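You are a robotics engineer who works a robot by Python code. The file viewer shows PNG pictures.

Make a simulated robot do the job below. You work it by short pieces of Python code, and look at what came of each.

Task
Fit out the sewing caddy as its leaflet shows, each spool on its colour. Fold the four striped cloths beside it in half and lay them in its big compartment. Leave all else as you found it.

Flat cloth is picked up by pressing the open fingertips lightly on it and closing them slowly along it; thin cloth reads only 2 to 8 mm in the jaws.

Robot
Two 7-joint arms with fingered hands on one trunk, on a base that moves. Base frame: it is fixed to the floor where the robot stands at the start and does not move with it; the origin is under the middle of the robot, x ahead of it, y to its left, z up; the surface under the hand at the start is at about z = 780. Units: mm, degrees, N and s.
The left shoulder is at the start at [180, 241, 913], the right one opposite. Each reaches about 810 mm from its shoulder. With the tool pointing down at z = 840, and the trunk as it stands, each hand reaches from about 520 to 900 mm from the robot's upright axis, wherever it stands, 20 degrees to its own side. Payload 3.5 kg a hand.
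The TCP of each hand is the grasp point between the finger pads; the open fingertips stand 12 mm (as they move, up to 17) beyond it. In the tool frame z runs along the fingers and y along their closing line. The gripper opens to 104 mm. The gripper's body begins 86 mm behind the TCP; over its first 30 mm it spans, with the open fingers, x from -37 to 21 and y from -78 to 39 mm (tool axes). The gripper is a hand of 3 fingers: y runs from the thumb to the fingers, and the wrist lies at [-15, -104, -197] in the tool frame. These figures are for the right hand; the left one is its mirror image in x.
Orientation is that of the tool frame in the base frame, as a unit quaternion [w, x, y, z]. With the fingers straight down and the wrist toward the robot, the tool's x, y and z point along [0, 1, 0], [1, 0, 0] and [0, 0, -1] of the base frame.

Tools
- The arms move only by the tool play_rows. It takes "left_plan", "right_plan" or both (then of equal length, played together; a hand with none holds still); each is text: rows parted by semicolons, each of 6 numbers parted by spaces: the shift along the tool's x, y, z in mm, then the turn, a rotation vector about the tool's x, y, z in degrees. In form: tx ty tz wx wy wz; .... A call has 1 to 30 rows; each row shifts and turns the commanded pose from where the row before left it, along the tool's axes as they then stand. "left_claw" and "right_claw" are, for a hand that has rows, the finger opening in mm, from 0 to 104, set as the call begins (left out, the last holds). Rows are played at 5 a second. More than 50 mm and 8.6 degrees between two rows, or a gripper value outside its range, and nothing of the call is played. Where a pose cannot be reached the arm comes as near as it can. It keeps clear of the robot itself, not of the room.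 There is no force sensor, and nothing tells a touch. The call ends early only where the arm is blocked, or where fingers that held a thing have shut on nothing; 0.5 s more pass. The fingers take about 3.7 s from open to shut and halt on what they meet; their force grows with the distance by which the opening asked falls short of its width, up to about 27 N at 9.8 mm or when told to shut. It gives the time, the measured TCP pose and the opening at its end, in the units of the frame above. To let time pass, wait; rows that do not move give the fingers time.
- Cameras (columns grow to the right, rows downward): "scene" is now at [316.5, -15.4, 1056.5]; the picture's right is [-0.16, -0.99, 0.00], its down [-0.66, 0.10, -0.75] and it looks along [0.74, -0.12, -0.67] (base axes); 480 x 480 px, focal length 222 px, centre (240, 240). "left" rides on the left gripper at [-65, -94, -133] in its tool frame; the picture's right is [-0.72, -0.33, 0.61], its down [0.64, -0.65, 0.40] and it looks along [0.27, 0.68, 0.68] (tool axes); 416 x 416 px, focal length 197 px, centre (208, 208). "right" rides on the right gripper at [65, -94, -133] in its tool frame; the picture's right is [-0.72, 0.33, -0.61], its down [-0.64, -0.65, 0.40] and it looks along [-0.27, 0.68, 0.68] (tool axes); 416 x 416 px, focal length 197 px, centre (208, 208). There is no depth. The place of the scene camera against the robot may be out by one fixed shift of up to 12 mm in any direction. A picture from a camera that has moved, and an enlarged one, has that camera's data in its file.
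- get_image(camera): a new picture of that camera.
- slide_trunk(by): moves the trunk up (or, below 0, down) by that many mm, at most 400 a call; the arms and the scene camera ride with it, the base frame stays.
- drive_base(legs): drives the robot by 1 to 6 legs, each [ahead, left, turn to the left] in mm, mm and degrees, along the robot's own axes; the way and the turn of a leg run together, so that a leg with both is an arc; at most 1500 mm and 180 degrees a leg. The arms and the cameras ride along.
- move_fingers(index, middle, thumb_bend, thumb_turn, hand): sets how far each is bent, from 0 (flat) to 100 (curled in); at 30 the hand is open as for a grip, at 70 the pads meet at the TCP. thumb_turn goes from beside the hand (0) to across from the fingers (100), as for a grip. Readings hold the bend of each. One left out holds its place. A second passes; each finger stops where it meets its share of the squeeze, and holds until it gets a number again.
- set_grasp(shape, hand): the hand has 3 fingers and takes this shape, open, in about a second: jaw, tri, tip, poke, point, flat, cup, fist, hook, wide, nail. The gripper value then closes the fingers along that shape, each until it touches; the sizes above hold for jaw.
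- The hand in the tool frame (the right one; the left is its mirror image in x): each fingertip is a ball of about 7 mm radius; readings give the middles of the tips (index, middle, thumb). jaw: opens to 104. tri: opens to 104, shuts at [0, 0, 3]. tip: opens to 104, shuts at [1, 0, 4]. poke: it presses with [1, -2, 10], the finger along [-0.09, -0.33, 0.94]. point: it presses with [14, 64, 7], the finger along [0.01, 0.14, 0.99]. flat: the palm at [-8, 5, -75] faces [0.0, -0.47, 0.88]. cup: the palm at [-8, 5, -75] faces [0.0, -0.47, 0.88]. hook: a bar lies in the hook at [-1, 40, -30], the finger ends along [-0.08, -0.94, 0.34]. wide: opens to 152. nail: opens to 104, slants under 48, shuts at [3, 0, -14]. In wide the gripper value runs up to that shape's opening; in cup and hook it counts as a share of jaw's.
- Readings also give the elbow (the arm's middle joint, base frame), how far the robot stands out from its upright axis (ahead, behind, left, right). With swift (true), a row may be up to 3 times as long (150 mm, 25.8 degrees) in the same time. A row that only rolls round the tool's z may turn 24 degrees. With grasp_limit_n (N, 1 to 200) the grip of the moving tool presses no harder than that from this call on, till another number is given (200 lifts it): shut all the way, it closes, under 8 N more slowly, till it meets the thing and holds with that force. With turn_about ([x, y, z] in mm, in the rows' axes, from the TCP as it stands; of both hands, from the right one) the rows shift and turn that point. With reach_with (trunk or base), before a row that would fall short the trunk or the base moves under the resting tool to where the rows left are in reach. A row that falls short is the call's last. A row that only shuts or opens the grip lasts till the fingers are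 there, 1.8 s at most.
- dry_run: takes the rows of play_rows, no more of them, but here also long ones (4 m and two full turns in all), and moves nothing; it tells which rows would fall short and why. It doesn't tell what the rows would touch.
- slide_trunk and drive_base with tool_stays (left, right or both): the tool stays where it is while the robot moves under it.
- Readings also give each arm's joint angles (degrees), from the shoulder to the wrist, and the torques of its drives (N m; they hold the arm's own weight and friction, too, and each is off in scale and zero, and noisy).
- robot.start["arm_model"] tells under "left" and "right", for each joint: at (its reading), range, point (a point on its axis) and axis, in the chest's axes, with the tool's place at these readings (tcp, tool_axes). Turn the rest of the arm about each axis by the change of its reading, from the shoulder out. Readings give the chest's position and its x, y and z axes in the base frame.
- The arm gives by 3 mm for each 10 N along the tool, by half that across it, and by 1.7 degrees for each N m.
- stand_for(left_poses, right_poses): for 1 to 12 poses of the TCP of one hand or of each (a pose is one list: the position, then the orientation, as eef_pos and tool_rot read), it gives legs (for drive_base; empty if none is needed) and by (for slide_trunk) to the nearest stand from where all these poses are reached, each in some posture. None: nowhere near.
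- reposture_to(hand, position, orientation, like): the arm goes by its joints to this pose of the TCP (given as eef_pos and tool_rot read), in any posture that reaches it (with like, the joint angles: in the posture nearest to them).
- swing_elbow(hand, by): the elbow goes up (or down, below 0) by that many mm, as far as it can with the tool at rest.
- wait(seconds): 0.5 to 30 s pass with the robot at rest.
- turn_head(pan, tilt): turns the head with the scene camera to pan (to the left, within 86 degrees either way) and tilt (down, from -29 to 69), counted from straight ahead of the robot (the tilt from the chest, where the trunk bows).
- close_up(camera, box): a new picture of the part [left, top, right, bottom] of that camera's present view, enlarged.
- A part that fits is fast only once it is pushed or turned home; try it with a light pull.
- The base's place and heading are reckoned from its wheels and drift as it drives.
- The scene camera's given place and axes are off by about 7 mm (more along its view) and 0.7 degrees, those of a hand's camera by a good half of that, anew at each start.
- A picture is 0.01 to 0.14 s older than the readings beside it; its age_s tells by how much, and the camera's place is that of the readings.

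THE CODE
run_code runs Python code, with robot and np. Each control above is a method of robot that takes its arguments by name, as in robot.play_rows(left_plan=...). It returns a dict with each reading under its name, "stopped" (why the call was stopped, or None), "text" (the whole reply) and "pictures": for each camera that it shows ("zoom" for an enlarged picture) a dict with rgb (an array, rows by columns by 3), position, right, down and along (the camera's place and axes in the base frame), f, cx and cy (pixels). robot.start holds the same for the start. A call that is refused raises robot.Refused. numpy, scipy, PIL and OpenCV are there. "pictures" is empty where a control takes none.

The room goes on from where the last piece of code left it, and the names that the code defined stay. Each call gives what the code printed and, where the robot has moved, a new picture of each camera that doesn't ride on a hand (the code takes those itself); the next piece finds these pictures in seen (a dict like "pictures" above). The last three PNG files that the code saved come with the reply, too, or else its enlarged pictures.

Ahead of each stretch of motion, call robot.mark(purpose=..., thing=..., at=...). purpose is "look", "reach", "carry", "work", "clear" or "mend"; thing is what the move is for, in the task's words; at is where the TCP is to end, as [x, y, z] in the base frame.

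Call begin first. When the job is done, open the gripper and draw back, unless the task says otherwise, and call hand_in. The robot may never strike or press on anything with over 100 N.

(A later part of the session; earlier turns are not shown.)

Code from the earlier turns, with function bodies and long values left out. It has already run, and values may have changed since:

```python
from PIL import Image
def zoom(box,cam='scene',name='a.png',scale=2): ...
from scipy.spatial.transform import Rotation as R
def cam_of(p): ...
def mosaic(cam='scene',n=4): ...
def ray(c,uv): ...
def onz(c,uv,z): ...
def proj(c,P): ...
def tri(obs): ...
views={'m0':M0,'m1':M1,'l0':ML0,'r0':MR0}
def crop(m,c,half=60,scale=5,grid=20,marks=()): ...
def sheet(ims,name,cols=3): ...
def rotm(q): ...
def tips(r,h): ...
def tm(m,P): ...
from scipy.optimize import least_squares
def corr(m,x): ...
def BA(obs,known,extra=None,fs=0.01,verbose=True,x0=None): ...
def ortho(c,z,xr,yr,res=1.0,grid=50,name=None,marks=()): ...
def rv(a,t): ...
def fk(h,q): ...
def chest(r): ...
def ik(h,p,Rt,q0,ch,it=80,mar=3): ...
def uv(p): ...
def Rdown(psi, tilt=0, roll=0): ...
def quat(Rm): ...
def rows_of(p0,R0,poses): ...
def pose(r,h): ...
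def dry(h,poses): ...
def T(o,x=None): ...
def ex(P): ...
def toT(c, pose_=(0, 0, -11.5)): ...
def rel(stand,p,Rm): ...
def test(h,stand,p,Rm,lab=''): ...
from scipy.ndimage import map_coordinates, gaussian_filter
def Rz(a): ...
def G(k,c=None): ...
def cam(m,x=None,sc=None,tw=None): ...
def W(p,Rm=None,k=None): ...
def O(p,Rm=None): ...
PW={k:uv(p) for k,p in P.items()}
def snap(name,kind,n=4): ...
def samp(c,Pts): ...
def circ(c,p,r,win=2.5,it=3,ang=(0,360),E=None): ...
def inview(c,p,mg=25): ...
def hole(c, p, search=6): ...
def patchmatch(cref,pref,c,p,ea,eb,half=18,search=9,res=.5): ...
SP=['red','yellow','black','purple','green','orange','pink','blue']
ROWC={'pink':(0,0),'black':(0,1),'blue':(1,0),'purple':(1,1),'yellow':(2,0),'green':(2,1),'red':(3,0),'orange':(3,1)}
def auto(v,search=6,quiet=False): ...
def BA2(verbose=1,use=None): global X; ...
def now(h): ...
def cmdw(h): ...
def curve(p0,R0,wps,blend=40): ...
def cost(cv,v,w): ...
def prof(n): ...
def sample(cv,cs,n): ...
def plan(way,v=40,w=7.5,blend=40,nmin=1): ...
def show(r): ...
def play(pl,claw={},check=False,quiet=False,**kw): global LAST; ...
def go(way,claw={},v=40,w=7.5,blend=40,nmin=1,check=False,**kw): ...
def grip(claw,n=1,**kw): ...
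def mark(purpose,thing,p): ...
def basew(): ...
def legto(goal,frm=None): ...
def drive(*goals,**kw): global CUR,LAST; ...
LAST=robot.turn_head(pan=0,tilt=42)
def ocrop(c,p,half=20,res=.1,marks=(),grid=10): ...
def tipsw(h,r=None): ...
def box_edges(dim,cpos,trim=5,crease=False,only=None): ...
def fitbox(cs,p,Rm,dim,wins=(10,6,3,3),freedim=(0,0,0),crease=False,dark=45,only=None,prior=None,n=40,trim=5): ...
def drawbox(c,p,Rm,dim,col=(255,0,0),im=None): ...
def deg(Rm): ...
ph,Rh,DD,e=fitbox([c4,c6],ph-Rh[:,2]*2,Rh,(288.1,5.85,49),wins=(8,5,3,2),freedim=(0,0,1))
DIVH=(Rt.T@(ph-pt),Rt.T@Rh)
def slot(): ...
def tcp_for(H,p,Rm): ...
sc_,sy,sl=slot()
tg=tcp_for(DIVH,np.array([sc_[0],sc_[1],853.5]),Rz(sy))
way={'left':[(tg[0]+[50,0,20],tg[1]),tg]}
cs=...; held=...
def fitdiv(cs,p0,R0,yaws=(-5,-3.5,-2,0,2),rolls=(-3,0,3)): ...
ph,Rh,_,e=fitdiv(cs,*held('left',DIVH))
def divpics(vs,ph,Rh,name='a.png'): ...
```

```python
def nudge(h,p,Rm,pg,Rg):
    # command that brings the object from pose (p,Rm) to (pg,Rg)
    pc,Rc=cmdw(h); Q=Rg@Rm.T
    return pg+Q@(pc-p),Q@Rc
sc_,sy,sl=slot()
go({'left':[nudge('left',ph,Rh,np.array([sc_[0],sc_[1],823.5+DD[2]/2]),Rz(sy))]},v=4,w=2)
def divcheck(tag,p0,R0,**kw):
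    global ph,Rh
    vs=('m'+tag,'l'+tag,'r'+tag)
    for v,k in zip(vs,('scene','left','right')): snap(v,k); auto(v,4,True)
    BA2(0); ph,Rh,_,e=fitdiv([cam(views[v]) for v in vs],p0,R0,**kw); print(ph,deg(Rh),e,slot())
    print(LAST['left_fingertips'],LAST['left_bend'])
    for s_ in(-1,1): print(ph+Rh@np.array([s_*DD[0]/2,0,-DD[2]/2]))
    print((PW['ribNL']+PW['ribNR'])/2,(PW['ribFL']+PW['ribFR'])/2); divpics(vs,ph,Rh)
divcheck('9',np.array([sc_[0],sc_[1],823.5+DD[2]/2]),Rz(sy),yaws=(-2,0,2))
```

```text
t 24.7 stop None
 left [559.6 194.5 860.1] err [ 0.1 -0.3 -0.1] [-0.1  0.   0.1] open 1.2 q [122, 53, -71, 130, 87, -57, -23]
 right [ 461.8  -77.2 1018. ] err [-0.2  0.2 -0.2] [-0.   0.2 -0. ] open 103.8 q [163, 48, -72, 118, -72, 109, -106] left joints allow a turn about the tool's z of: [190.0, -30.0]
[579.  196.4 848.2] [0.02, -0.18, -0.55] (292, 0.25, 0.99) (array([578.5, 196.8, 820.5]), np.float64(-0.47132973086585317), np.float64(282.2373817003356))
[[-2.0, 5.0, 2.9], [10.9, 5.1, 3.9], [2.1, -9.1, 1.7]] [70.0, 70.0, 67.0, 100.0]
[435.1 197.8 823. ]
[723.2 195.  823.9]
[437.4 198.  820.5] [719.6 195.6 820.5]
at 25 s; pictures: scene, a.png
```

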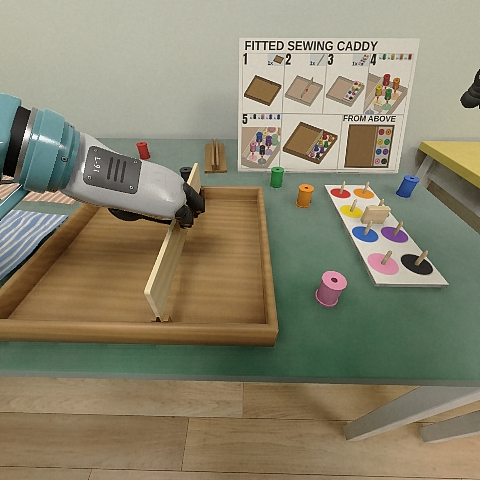

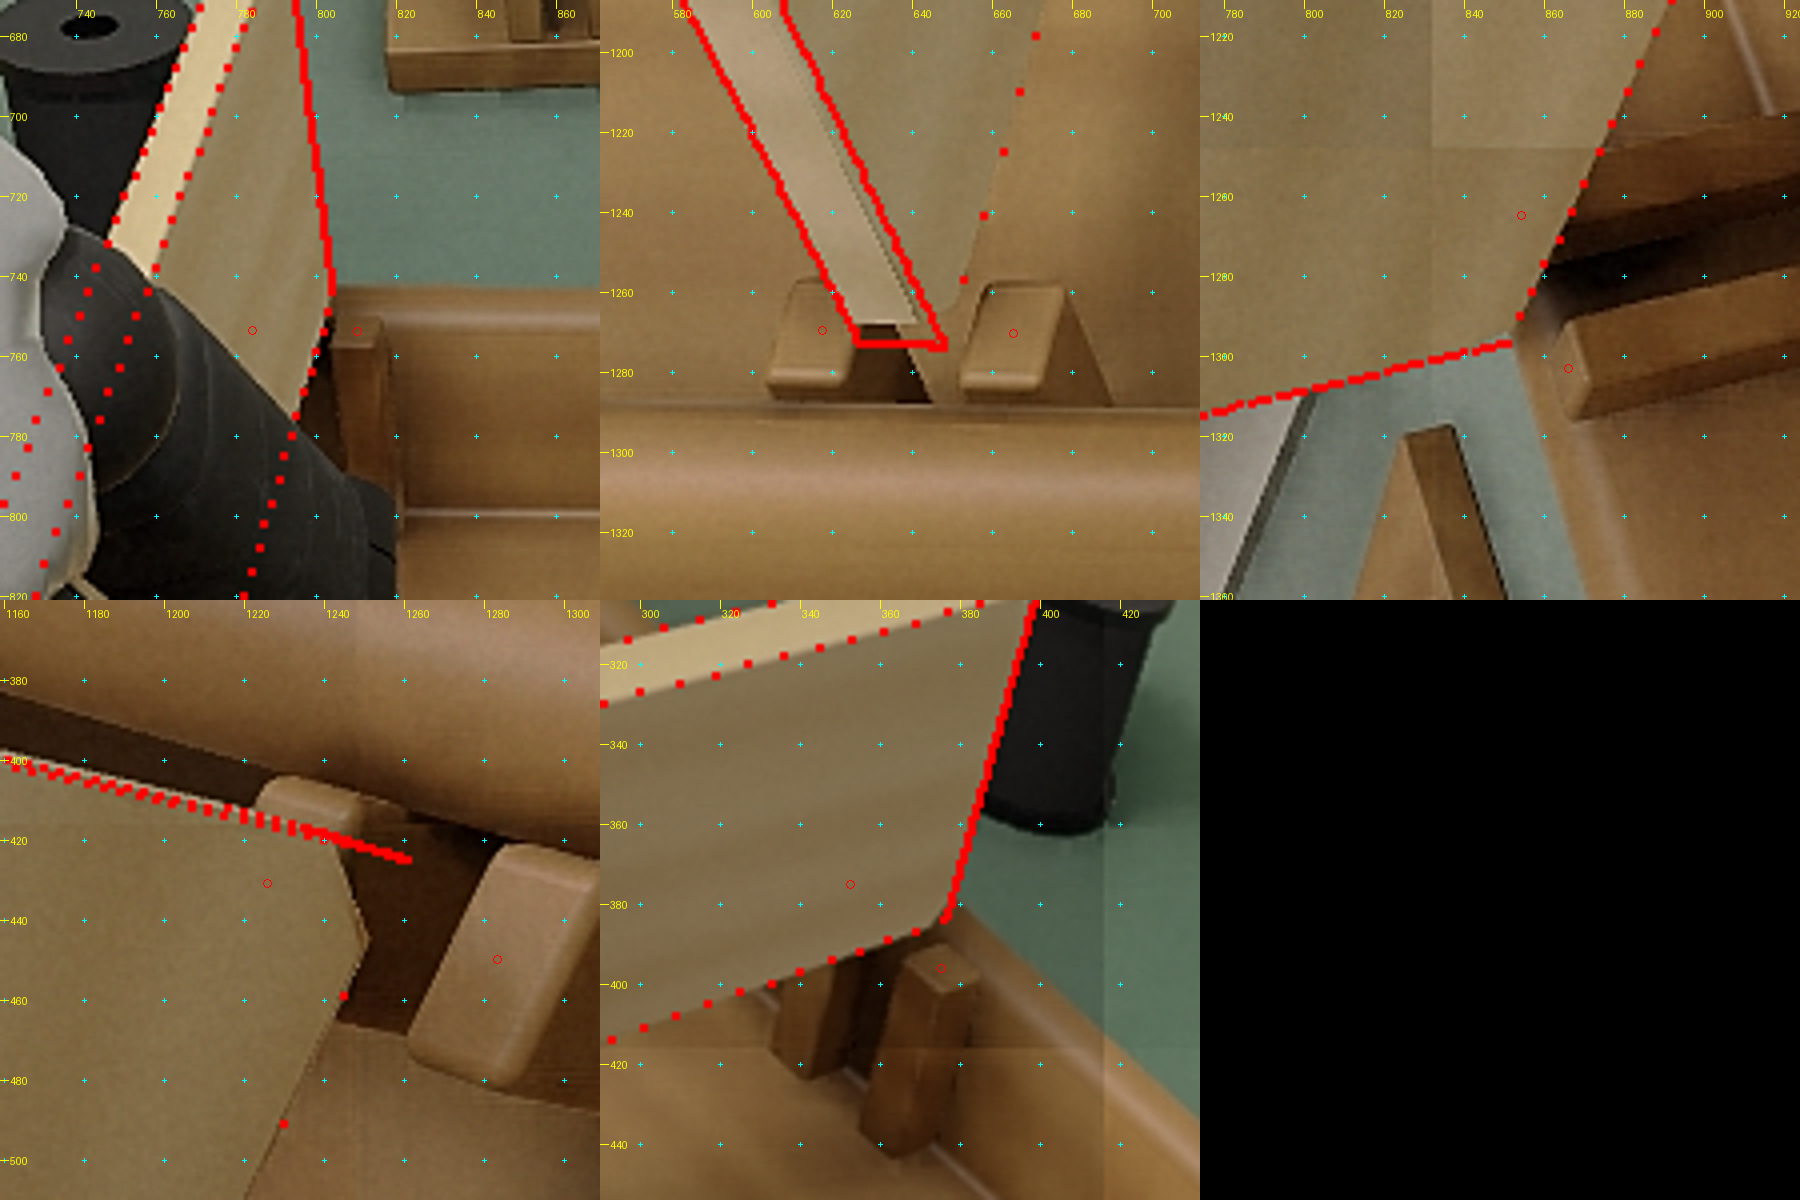

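```python
sc_,sy,sl=slot()
g=lambda zb:np.array([sc_[0],sc_[1],zb+DD[2]/2])
go({'left':[nudge('left',ph,Rh,g(822),Rz(sy)),nudge('left',ph,Rh,g(810),Rz(sy))]},v=3,w=1,blend=1)
divcheck('10',g(810),Rz(sy),yaws=(0,),rolls=(0,))
print(LAST['left_joint torques'])
```

```text
t 26.2 stop None
 left [558.8 194.8 847.1] err [-0.2 -0.4  0.3] [-0.1 -0.2 -0.1] open 1.2 q [120, 53, -72, 131, 85, -56, -22]
 right [ 461.7  -77.2 1018. ] err [-0.3  0.1 -0.2] [-0.   0.2 -0. ] open 103.8 q [163, 48, -72, 118, -72, 109, -106] left joints allow a turn about the tool's z of: [190.0, -30.0]
[578.  196.6 835.5] [-0.09, -0.5, -0.62] (312, 0.24, 0.99) (array([578.5, 196.8, 820.6]), np.float64(-0.46147148581290687), np.float64(282.1834571480965))
[[-2.0, 5.0, 2.9], [10.9, 5.1, 3.9], [2.1, -9.1, 1.7]] [70.0, 70.0, 67.0, 100.0]
[434.2 198.1 809.5]
[722.3 195.  812. ]
[437.4 197.9 820.5] [719.6 195.6 820.6]
[8.95, -0.45, 5.33, -2.18, -0.29, 0.78, -0.22]
at 26 s; pictures: scene, a.png
```

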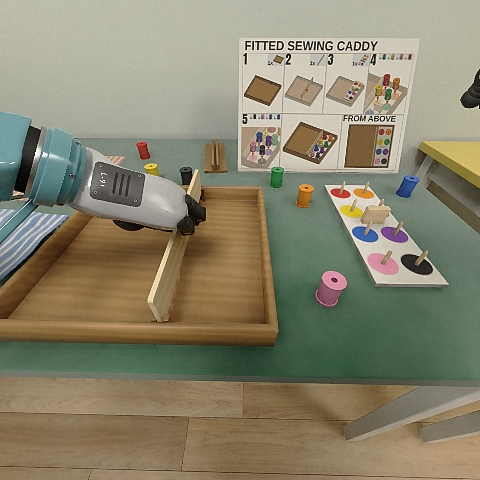

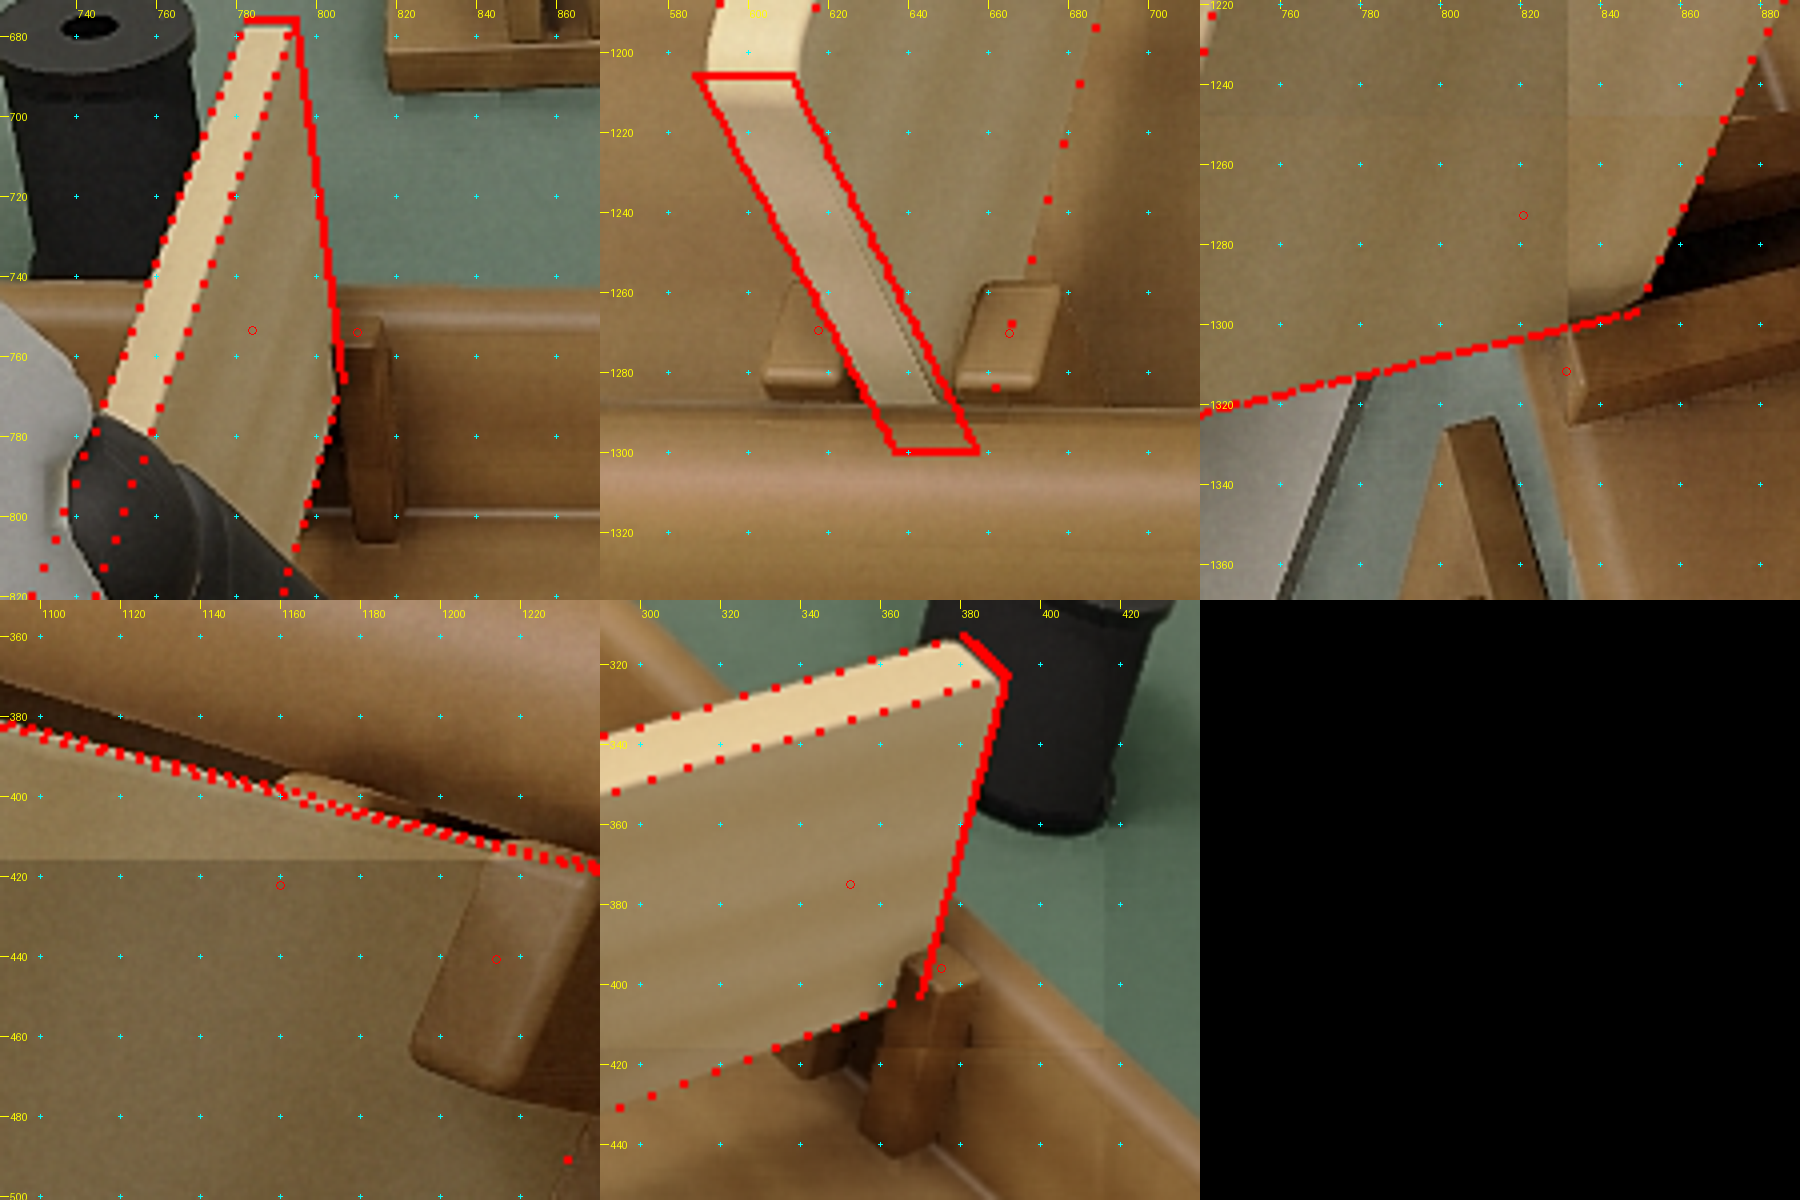

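```python
mark('work','divider',cmdw('left')[0]-[0,0,21])
go({'left':[nudge('left',ph,Rh,g(800),Rz(sy)),nudge('left',ph,Rh,g(788.5),Rz(sy))]},v=4.5,w=1,blend=1)
divcheck('11',g(790.5),Rz(sy),yaws=(0,),rolls=(0,))
print(LAST['left_joint torques'])
```

```text
t 27.9 stop None
 left [559.6 194.6 827.2] err [ 0.  -0.8  2.5] [-0.2 -0.5 -0.1] open 1.2 q [117, 54, -73, 132, 82, -54, -22]
 right [ 461.3  -77.2 1018.1] err [-0.6  0.2 -0.1] [0. 0. 0.] open 103.8 q [163, 48, -72, 118, -72, 109, -106] left joints allow a turn about the tool's z of: [200.0, -30.0]
[577.8 196.4 815.9] [0.2, -0.01, -0.61] (266, 0.24, 0.95) (array([578.5, 196.8, 820.6]), np.float64(-0.46467136558390165), np.float64(282.177013887538))
[[-2.0, 5.0, 2.9], [10.9, 5.1, 3.9], [2.1, -9.1, 1.7]] [70.0, 70.0, 67.0, 100.0]
[433.8 198.  791.1]
[721.9 194.9 791.2]
[437.4 197.9 820.5] [719.6 195.6 820.6]
[6.85, -0.02, 3.15, -1.27, 0.2, 0.07, -0.07]
at 28 s; pictures: scene, a.png
```

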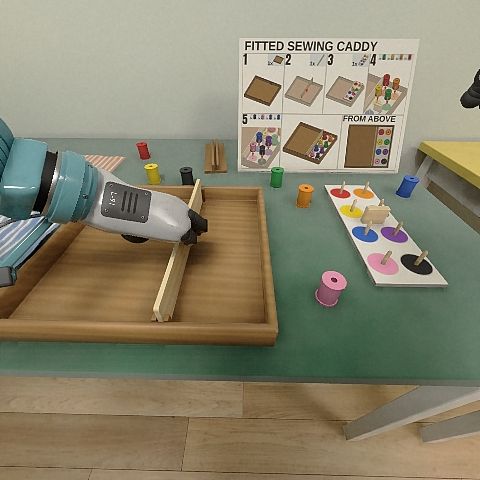

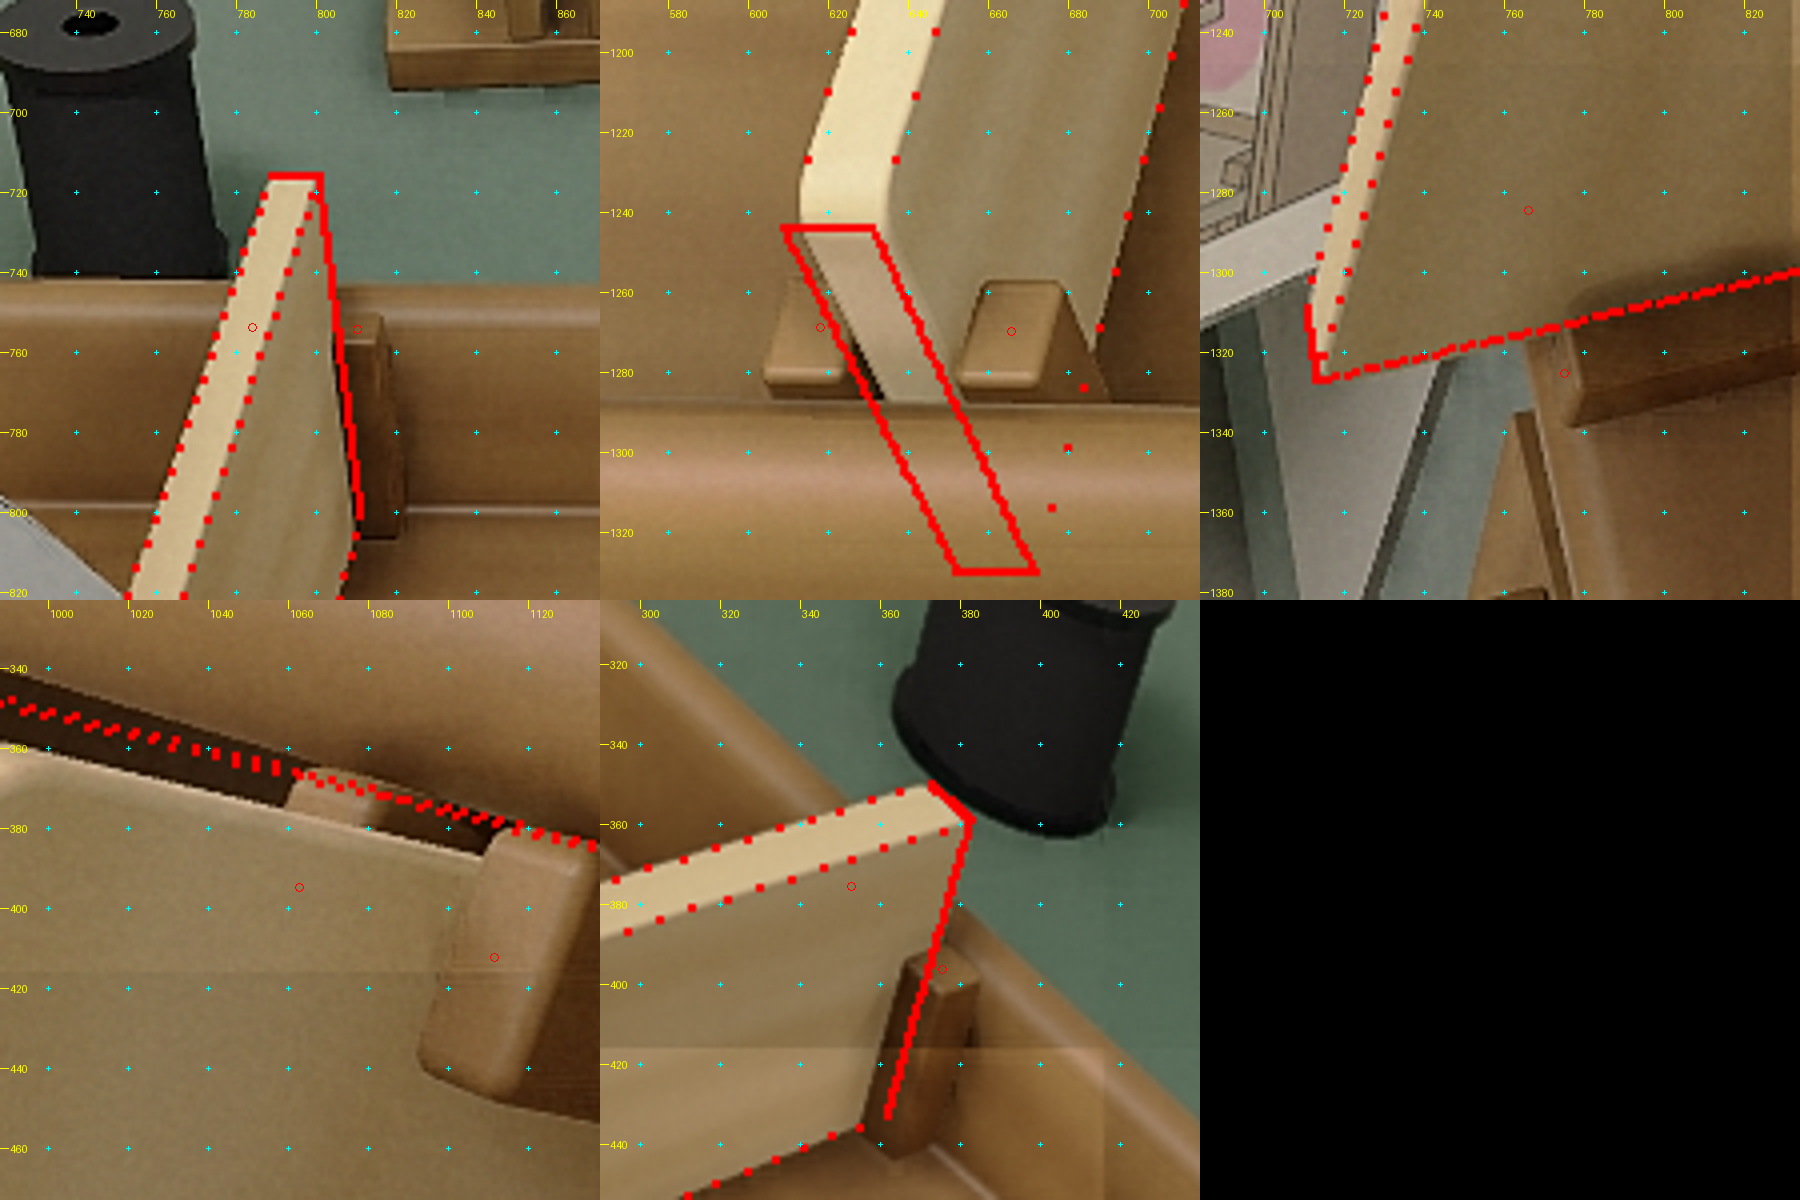

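```python
RM={k:np.array([-105+70*i,26-52*j,0.]) for k,(i,j) in ROWC.items()}
def rigid2(A,B):
    A=np.array(A);B=np.array(B);a,b=A.mean(0),B.mean(0);A0,B0=A-a,B-b
    th=np.degrees(np.arctan2((A0[:,0]*B0[:,1]-A0[:,1]*B0[:,0]).sum(),(A0[:,:2]*B0[:,:2]).sum())); t=b-Rz(th)@a
    return t,th,np.abs(A@Rz(th).T+t-B).max()
rk,rky,e=rigid2([RM[k] for k in RM],[PW['d_'+k] for k in RM]); print(rk,rky,e,PW['p_pink'],PW['hFL'],PW['hNR'],{k:PW[k] for k in SP})
p,Rm=cmdw('left')
mark('clear','divider',p+[0,0,60])
play({'left':[(p+[0,0,2],Rm)]*4},{'left':26},grasp_limit_n=12)
Rr=Rdown(rky)
way={'left':[(p+[-15,0,65],Rm),((700,290,905),Rdown(-50,10)),((800,322,885),Rdown(-30))],'right':[(rk+[-25,-1,110],Rr),(rk+[0,-1,62],Rr)]}
go(way,check=True)
```

```text
[ 653.3 -139.8  789.2] -0.38911172450423953 0.2712457479403838 [ 547.7 -112.5  818.6] [ 657.2 -120.4  823.3] [ 646.9 -158.   822.2] {'red': array([968.1, 397.8, 821. ]), 'yellow': array([821.4, 325.8, 821. ]), 'black': array([805.4, 239.3, 820.9]), 'purple': array([781.5, 433.4, 821. ]), 'green': array([809.4,  25.1, 821. ]), 'orange': array([724.8, -24.1, 821. ]), 'pink': array([491. , -10.9, 821. ]), 'blue': array([ 770.1, -265.4,  821. ])}
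t 29.2 stop None
 left [559.4 194.7 826.2] err [-0.2 -0.6 -0.5] [-0.1 -0.1 -0.1] open 23.9 q [117, 54, -73, 132, 82, -55, -22]
 right [ 461.6  -77.2 1018. ] err [-0.3  0.1 -0.2] [0. 0. 0.] open 103.8 q [163, 48, -72, 118, -72, 109, -106] left joints allow a turn about the tool's z of: [200.0, -30.0]
13 rows: ['every row is in reach']
at 29 s; pictures: scene
```

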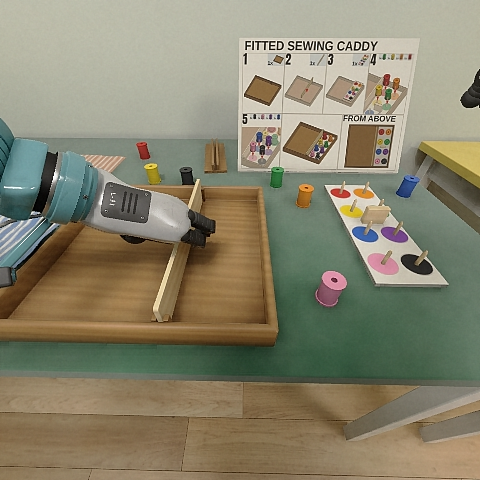

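```python
mark('reach','spool rack',rk+[0,0,23])
go(way,{'left':50,'right':30},blend=25,nmin=15)
snap('m12','scene'); snap('r12','right'); snap('l12','left')
for v in('m12','r12','l12'): auto(v,5)
BA2(1)
rk,rky,e=rigid2([RM[k] for k in RM],[PW['d_'+k] for k in RM]); print(rk,rky,e)
c=cam(views['r12']); c2_=cam(views['m12'])
sheet([crop(views['r12'],proj(c,now('right')[0]-[0,0,20]),300,1,100,marks=tm(c,tipsw('right'))).resize((900,900)),crop(views['m12'],proj(c2_,now('right')[0]-[0,0,20]),150,3,20,marks=tm(c2_,tipsw('right')))],'a.png')
print(LAST['right_fingertips'])
```

```text
t 32.7 stop None
 left [799.5 321.5 885.2] err [-0.5 -0.5  0.2] [ 0.  -0.   0.1] open 49.0 q [130, 26, -78, 48, 91, -74, -8]
 right [ 652.9 -140.8  851. ] err [-0.4 -0.  -0.2] [-0.1  0.1 -0.1] open 30.4 q [134, 55, -86, 109, -105, 83, -125] left joints allow a turn about the tool's z of: [20.0, -90.0] right joints allow a turn about the tool's z of: [130.0, -30.0]
m12 L0 [-0.   0.1 -0. ]; L1 [-0.   0.1 -0. ]; L2 [0. 0. 0.]; L3 [-0.   0.1 -0. ]; L4 [-0.   0.1 -0. ]; L5 [-0.   0.1 -0. ]; L6 [-0.   0.1 -0. ]; L7 [-0.   0.1 -0. ]; L8 [-0.   0.1 -0. ]; L9 [-0.   0.1 -0. ]; L10 [-0.   0.1 -0. ]; L11 [-0.  0. -0.]; L13 [0. 0. 0.]; L14 [-0.   0.1 -0. ]; green [-0.   0.1  0. ]; red [-0.3  0.2  0. ]; pink [-0.1  0.1  0. ]; black [-0.1  0.1  0. ]; yellow [-0.2  0.2  0. ]; orange [-0.1  0.1  0. ]; purple [-0.2  0.2  0. ]; d_pink [-0.1  0.1  0. ]; d_black [-0.1  0.1  0. ]; d_blue [-0.1  0.   0. ]; d_purple [-0.1  0.1  0. ]; d_yellow [-0.1  0.1  0. ]; d_red [-0.1  0.1  0. ]; d_orange [0.  0.1 0. ]
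r12 L2 [ 0.5 -0.6  0.8]; L4 [ 0.5 -0.5  0.8]; L5 [ 0.5 -0.5  0.8]; L6 [ 0.4 -0.5  0.8]; L8 [ 0.4 -0.4  0.7]; L9 [ 0.4 -0.4  0.7]; L10 [ 0.4 -0.5  0.7]; L11 [ 0.4 -0.5  0.7]; L13 [ 0.4 -0.6  0.7]; L14 [ 0.4 -0.3  0.7]; green [1.4 0.2 0. ]; orange [0.9 0.  0. ]; d_pink [ 0.  -0.1  0. ]; d_black [ 0.  -0.3  0. ]; d_blue [ 0.3 -0.2  0. ]; d_purple [ 0.3 -0.4  0. ]; d_yellow [ 0.6 -0.3  0. ]; d_green [ 0.5 -0.6  0. ]; d_red [ 0.9 -0.3  0. ]; d_orange [ 0.8 -0.3  0. ]
l12 L7 [ 0.  -0.6  0. ]; L8 [ 0.  -0.6  0. ]; L14 [-0.  -0.6 -0. ]; green [-0.  -0.5  0. ]; black [ 0.  -0.4  0. ]; yellow [ 0.1 -0.4  0. ]; purple [ 0.1 -0.3  0. ]
rms 0.2 X [ -1.55   9.04   3.91  -0.74  -0.26  -0.5   -0.26   0.06 -10.05  -0.09  -0.21  -0.12   2.28  -1.28   5.1   -0.07   0.01   0.07  -9.09  -2.1    4.42]
{1: [2.25, 0.37, 0.12], 2: [0.3, 0.74, 0.04]}
ribFL [719.7 202.3 820.6] sd [0.6 0.4 0.5]
ribNL [437.5 204.6 820.5] sd [0.4 0.3 0.5]
pink [491.  -10.8 821.1] sd [0.4 0.3 0.3]
red [968.2 397.8 821. ] sd [0.9 0.7 0.4]
m0 54 [-0.22 -0.01 -0.37 -0.02 -0.02 -0.02] {'known52': [2.5, -4.8], 'known53': [2.3, -6.4]}
m1 20 [-0.1   0.15  0.08  0.   -0.01 -0.  ] {'known19': [2.9, 3.3]}
l0 26 [ 0.2  -0.14  0.07  0.04  0.01 -0.01] {'known24': [0.6, 3.5]}
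l2 19 [ 0.01  0.22 -0.03 -0.02 -0.01 -0.01] {'known17': [3.5, 0.3]}
[ 653.2 -139.7  789.3] -0.4050318324246164 0.25873913307111707
[[6.1, 22.3, 3.7], [-11.5, 21.5, 3.8], [0.7, -22.9, 3.8]]
at 33 s; pictures: scene, a.png
```

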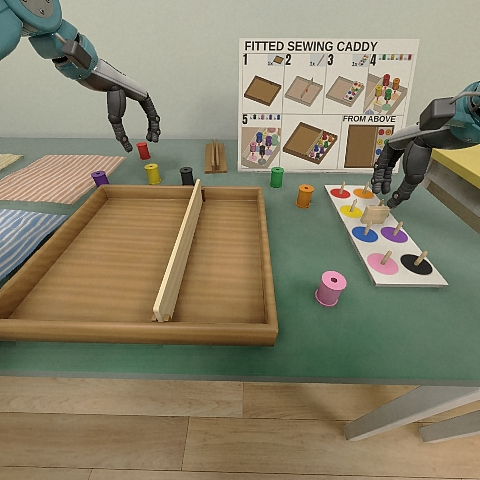

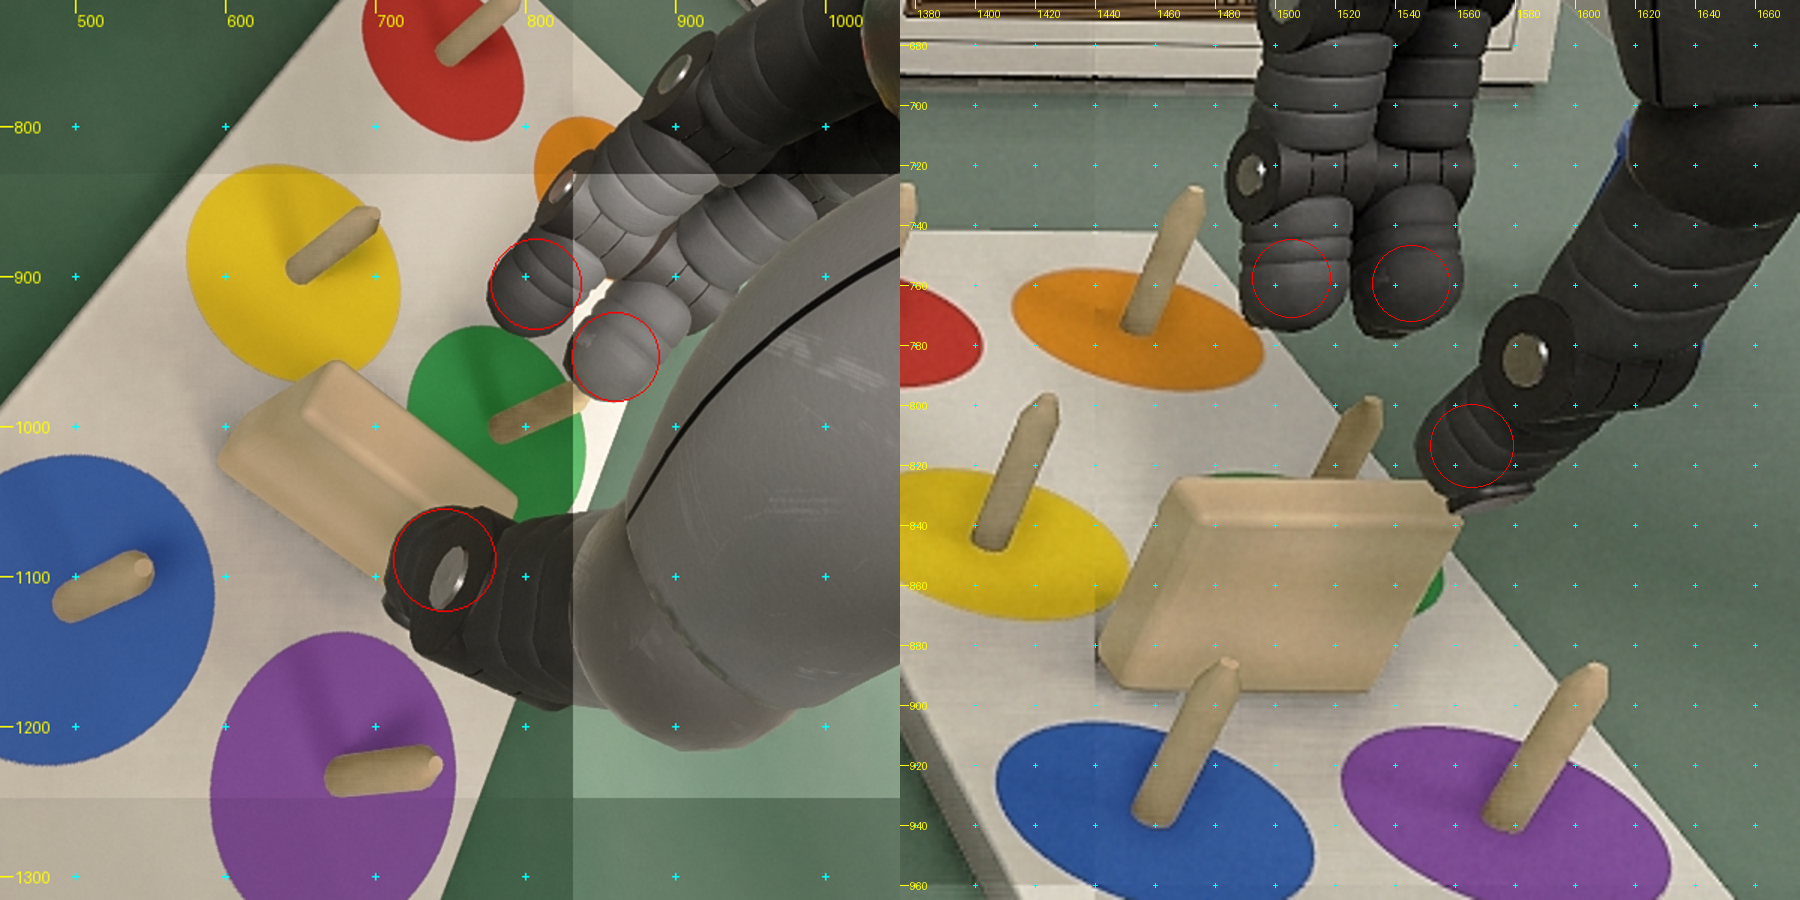

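```python
Rr=Rdown(rky)
go({'right':[(rk+[0.5,0.5,23],Rr)]},v=14,quiet=True)
grip({'right':0},2,grasp_limit_n=14)
print(LAST['right_fingertips'],LAST['right_bend'])
DOTS=[]
sc_,sy,sl=slot()
mark('carry','spool rack',(578.5,131.5,821))
p,Rm=cmdw('right')
go({'right':[(p+[0,0,30],Rm),(p+[-5,15,68],Rm)]},v=20,blend=15)
print(LAST['right_fingertips'],LAST['right_bend'])
snap('m13','scene'); snap('r13','right')
sheet([crop(views['m13'],(1450,750),300,1,100).resize((900,900)),Image.fromarray(views['r13']['rgb']).resize((900,900),Image.LANCZOS)],'a.png')
```

```text
t 35.7 stop None
 left [799.5 321.7 884.8] err [-0.4 -0.4 -0.2] [ 0.1 -0.1  0.1] open 49.0 q [130, 26, -78, 48, 91, -74, -8]
 right [ 653.2 -139.3  812. ] err [-0.4 -0.1 -0.3] [-0.2 -0.  -0.1] open 7.8 q [130, 57, -88, 112, -109, 79, -122] right joints allow a turn about the tool's z of: [140.0, -30.0]
[[7.5, 8.2, 4.5], [-12.6, 9.6, 4.7], [-0.3, -13.1, 3.2]] [69.0, 69.0, 65.0, 100.0]
t 37.1 stop None
 left [799.6 321.7 884.7] err [-0.3 -0.3 -0.3] [ 0.1 -0.1  0.1] open 49.0 q [130, 26, -78, 48, 91, -74, -8]
 right [ 648.4 -124.   880. ] err [-0.3  0.2 -0.3] [-0.   0.2 -0.1] open 7.1 q [138, 52, -85, 108, -102, 86, -124] right joints allow a turn about the tool's z of: [120.0, -30.0]
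[[7.5, 8.2, 4.5], [-12.6, 9.6, 4.7], [-0.3, -13.1, 3.2]] [69.0, 69.0, 65.0, 100.0]
at 37 s; pictures: scene, a.png
```

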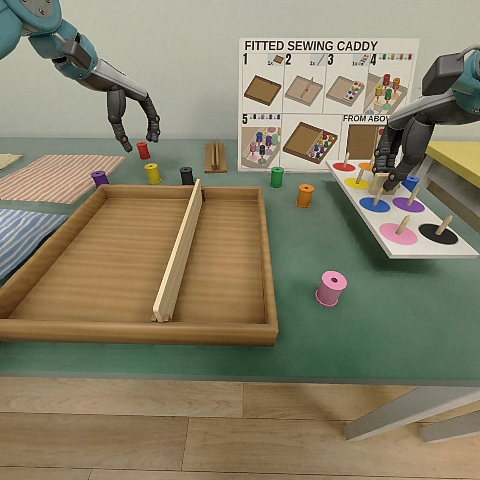

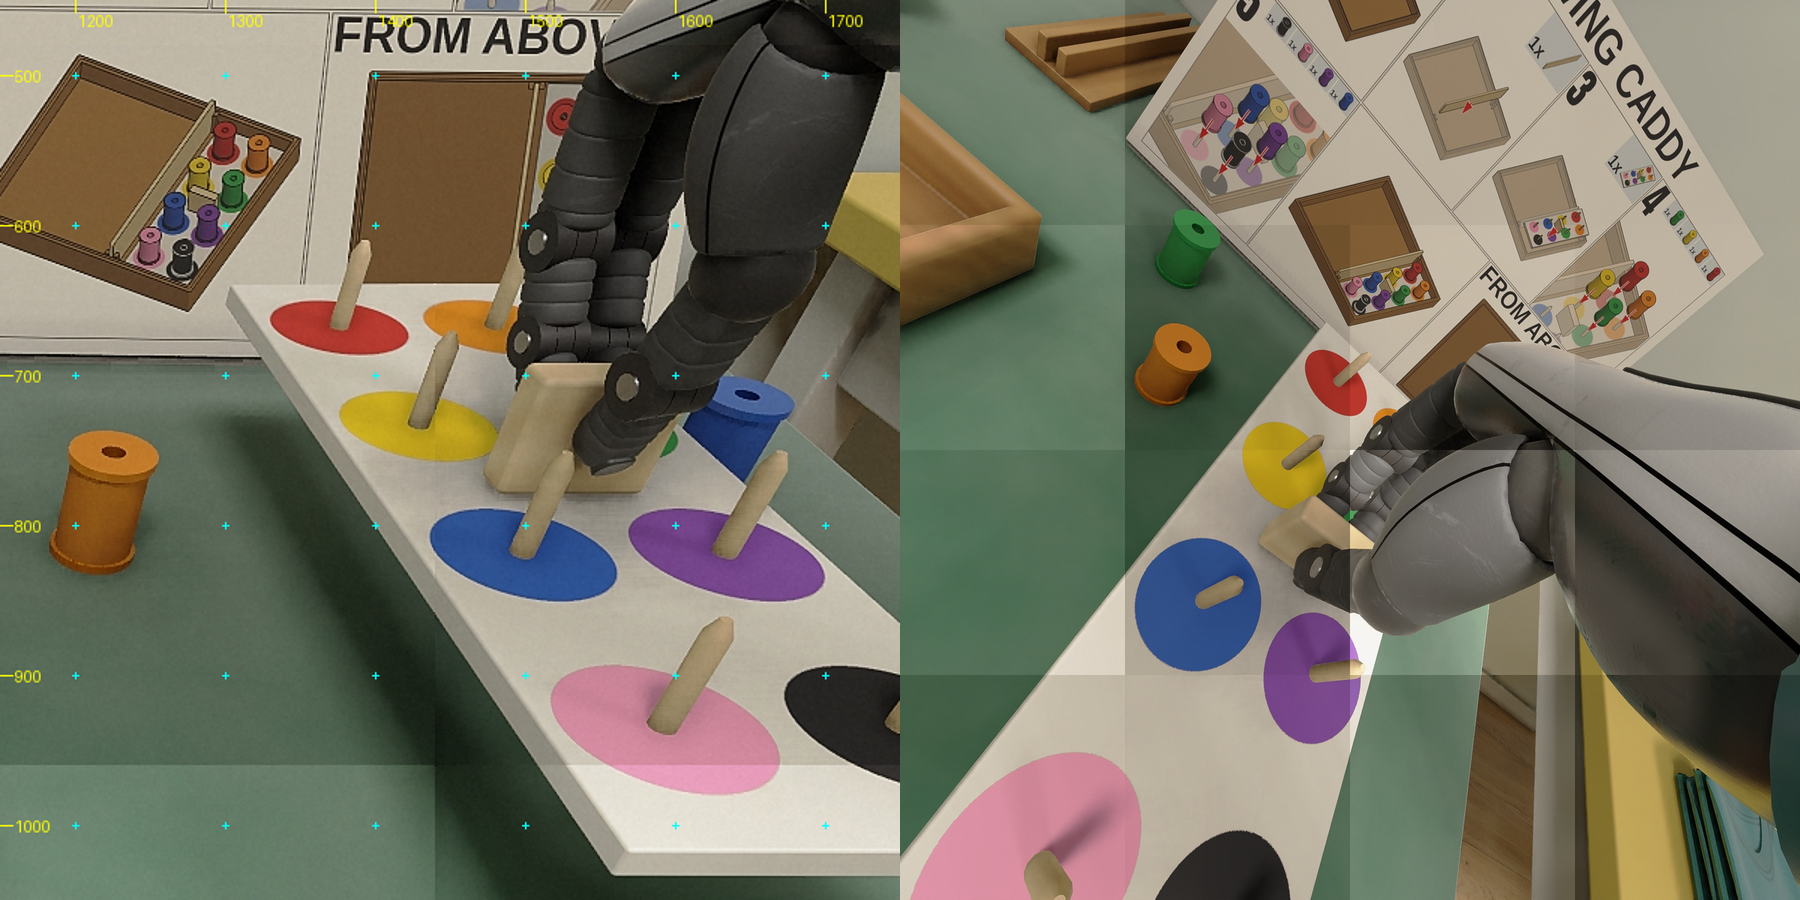

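```python
def edgesearch(c,q,nn,win,dark=0):
    t=np.stack([-nn[:,1],nn[:,0]],1); s=np.arange(-win-2,win+2.01,.25)
    Q=q[:,None,None]+s[None,:,None,None]*nn[:,None,None]+np.arange(-1,2)[None,None,:,None]*t[:,None,None]-.5
    I=np.stack([map_coordinates(c['rgb'][...,j],[Q[...,1],Q[...,0]],order=1,output=float,mode='nearest') for j in range(3)],-1).mean(2)
    Is=gaussian_filter(I,(0,2.5,0)); g=np.linalg.norm(np.gradient(Is,axis=1),axis=2)[:,8:-8]; j=g.argmax(1)
    return s[8:-8][j],g.max(1),(j>0)&(j<g.shape[1]-1),Is[:,0],Is[:,-1]
def fitrack(cs,p,Rm,wins=(20,12,6,3,2),keys=None,flat=False):
    a=np.linspace(0,2*np.pi,48,endpoint=False); Dd=np.stack([np.cos(a),np.sin(a),0*a],1); Tt=np.stack([-np.sin(a),np.cos(a),0*a],1)
    keys=list(RM) if keys is None else keys
    U0=np.concatenate([RM[k]+22*Dd for k in keys]); T0=np.tile(Tt,(len(keys),1))
    for win in wins:
        D=[]
        for c in cs:
            Pw=p+U0@Rm.T; q=proj(c,Pw); H=c['rgb'].shape[0]; ok=(((Pw-c['position'])@c['along'])>20)&(q>15).all(1)&(q<H-15).all(1)
            if ok.sum()<5: continue
            t=proj(c,Pw+.1*T0@Rm.T)-q; t/=np.linalg.norm(t,axis=1)[:,None]; nn=np.stack([-t[:,1],t[:,0]],1)
            out=proj(c,Pw+.1*np.tile(Dd,(len(keys),1))@Rm.T)-q; nn*=np.sign((nn*out).sum(1))[:,None]
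            U,q,nn=U0[ok],q[ok],nn[ok]; s,g,good,Iin,Iout=edgesearch(c,q,nn,win)
            good&=(g>1.5)&(Iout.min(1)>70)&(Iout.min(1)/Iout.max(1)>.62)
            if good.any(): D.append((c,U[good],q[good]+s[good,None]*nn[good],nn[good]))
        def f(z):
            R2=R.from_rotvec(np.radians(z[3:6])).as_matrix()@Rm
            return np.concatenate([((proj(c,p+z[:3]+U@R2.T)-q)*nn).sum(1) for c,U,q,nn in D]+[z*.02]+([100*R2[:2,2]*57] if flat else []))
        s=least_squares(f,np.zeros(6),loss='cauchy',f_scale=max(.7,win/4)); z=s.x
        p=p+z[:3]; Rm=R.from_rotvec(np.radians(z[3:6])).as_matrix()@Rm
    return p,Rm,([len(d[1]) for d in D],round(float(np.median(np.abs(s.fun))),2),round(float(np.mean(np.abs(s.fun)<1.5)),2))
for v in('m13','r13'): auto(v,4,True)
BA2(0)
pt,Rt=now('right')
pr,Rr_,e=fitrack([cam(views[v]) for v in('m13','r13')],pt-[0.5,0.5,23],Rz(rky)); print(pr,deg(Rr_),e)
RKH=(Rt.T@(pr-pt),Rt.T@Rr_)
o=fitbox([cam(views[v]) for v in('m7','r2','m3','r1','r12','m12')],rk-[0,0,3.5],Rz(rky),(286,104,7),wins=(6,4,3,2),freedim=(1,1,1),crease=False); print(o[0],deg(o[1]),o[2],o[3],rk)
c=cam(views['m12'])
sheet([ortho(c,791.2,(700,740),(60,210),.125,grid=10),ortho(c,791.2,(440,480),(60,210),.125,grid=10),ortho(c,818,(700,740),(60,210),.125,grid=10),ortho(c,818,(420,460),(60,210),.125,grid=10)],'a.png',1)
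```

```text
[ 644.6 -124.4  857.4] [-0.67, 0.95, 0.03] ([314, 230], 0.29, 0.98)
[ 653.1 -139.6  785.3] [-0.03, 0.01, -0.43] [286.5 104.    6.9] (712, 0.02, 0.99) [ 653.2 -139.7  789.3]
at 37 s; pictures: a.png
```

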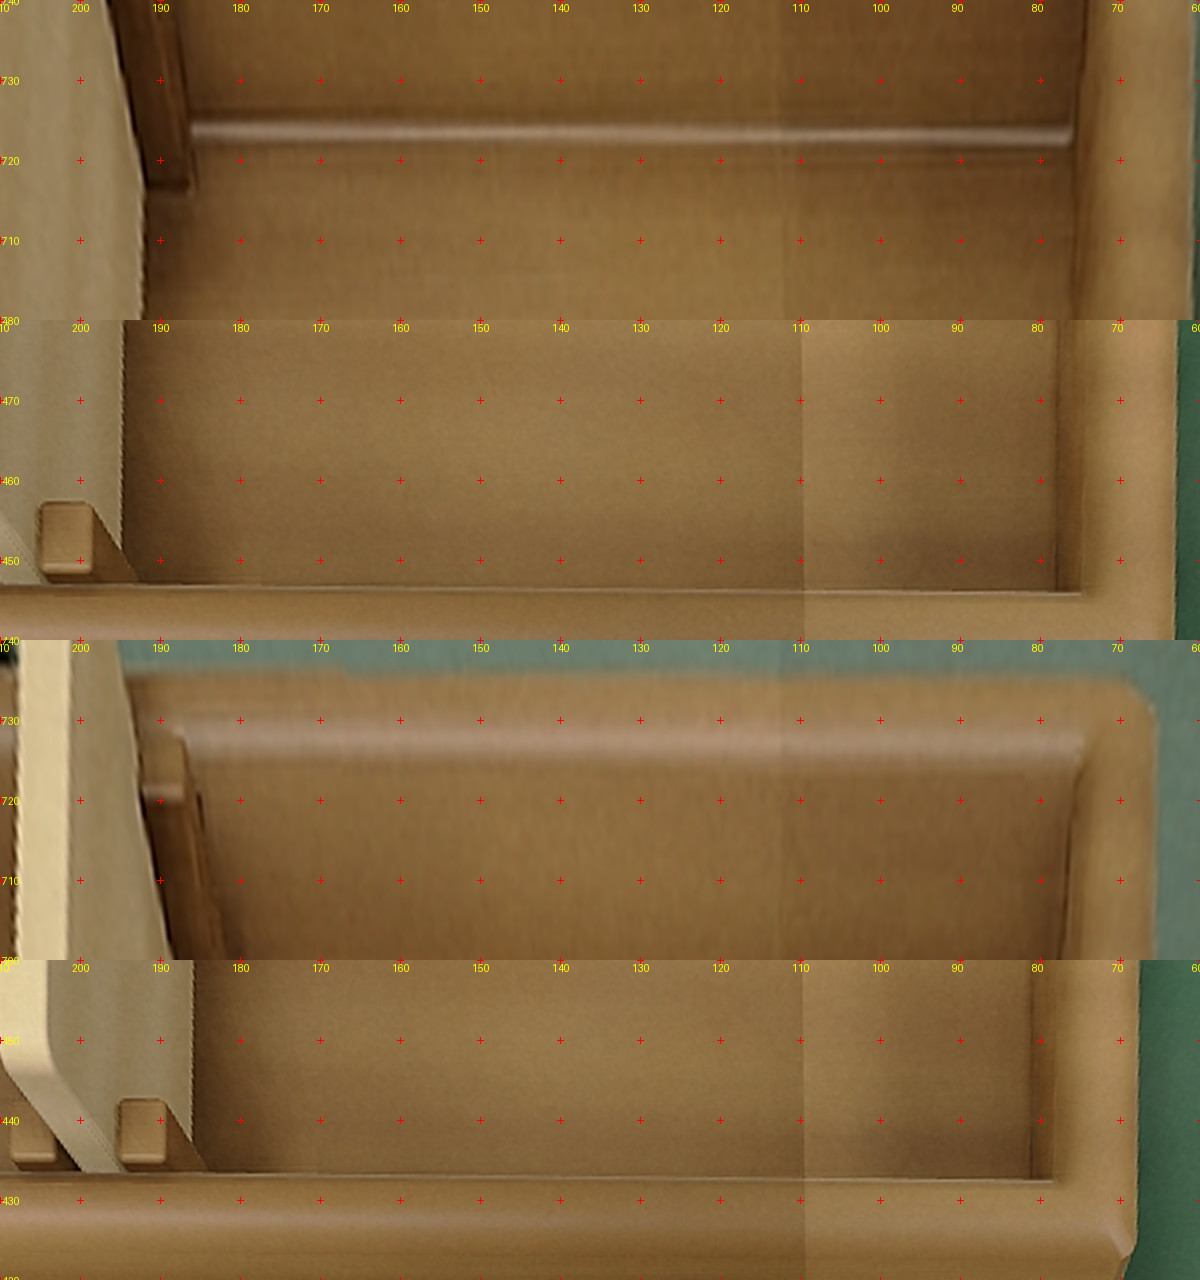

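```python
RKG=np.array([578.0,131.9,798.1]); RKY=-0.46
tg=tcp_for(RKH,RKG+[0,0,35],Rz(RKY))
way={'right':[(tg[0]+[5,-25,22],tg[1]),tg]}
if go(way,check=True):
    go(way,v=30,blend=25)
    snap('m14','scene'); snap('r14','right')
    for v in('m14','r14'): auto(v,4,True)
    BA2(0); cs=[cam(views[v]) for v in('m14','r14')]
    pr,Rr_,e=fitrack(cs,*held('right',RKH)); print(pr,deg(Rr_),e,slot())
    print(LAST['right_fingertips'])
    RD=(286.3,104,7)
    sheet([drawbox(cs[0],pr-3.5*Rr_[:,2],Rr_,RD).crop((550,600,1350,1400)),drawbox(cs[1],pr-3.5*Rr_[:,2],Rr_,RD).resize((800,800),Image.LANCZOS)],'a.png')
```

```text
9 rows: ['every row is in reach']
t 40.0 stop None
 left [799.6 321.7 884.7] err [-0.3 -0.3 -0.3] [ 0.1 -0.1  0.1] open 49.0 q [130, 26, -78, 48, 91, -74, -8]
 right [581.1 132.2 855. ] err [-0.3  0.2 -0.8] [-0.   0.3 -0.1] open 7.1 q [139, 11, -86, 104, -104, 94, -87] right joints allow a turn about the tool's z of: [90.0, -70.0]
[577.1 132.5 832.5] [0.25, 0.35, -0.57] ([275, 225], 0.28, 0.98) (array([578.5, 196.8, 820.6]), np.float64(-0.49036317286631903), np.float64(282.11047901426906))
[[7.5, 8.2, 4.5], [-12.6, 9.6, 4.7], [-0.3, -13.1, 3.2]]
at 40 s; pictures: scene, a.png
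```

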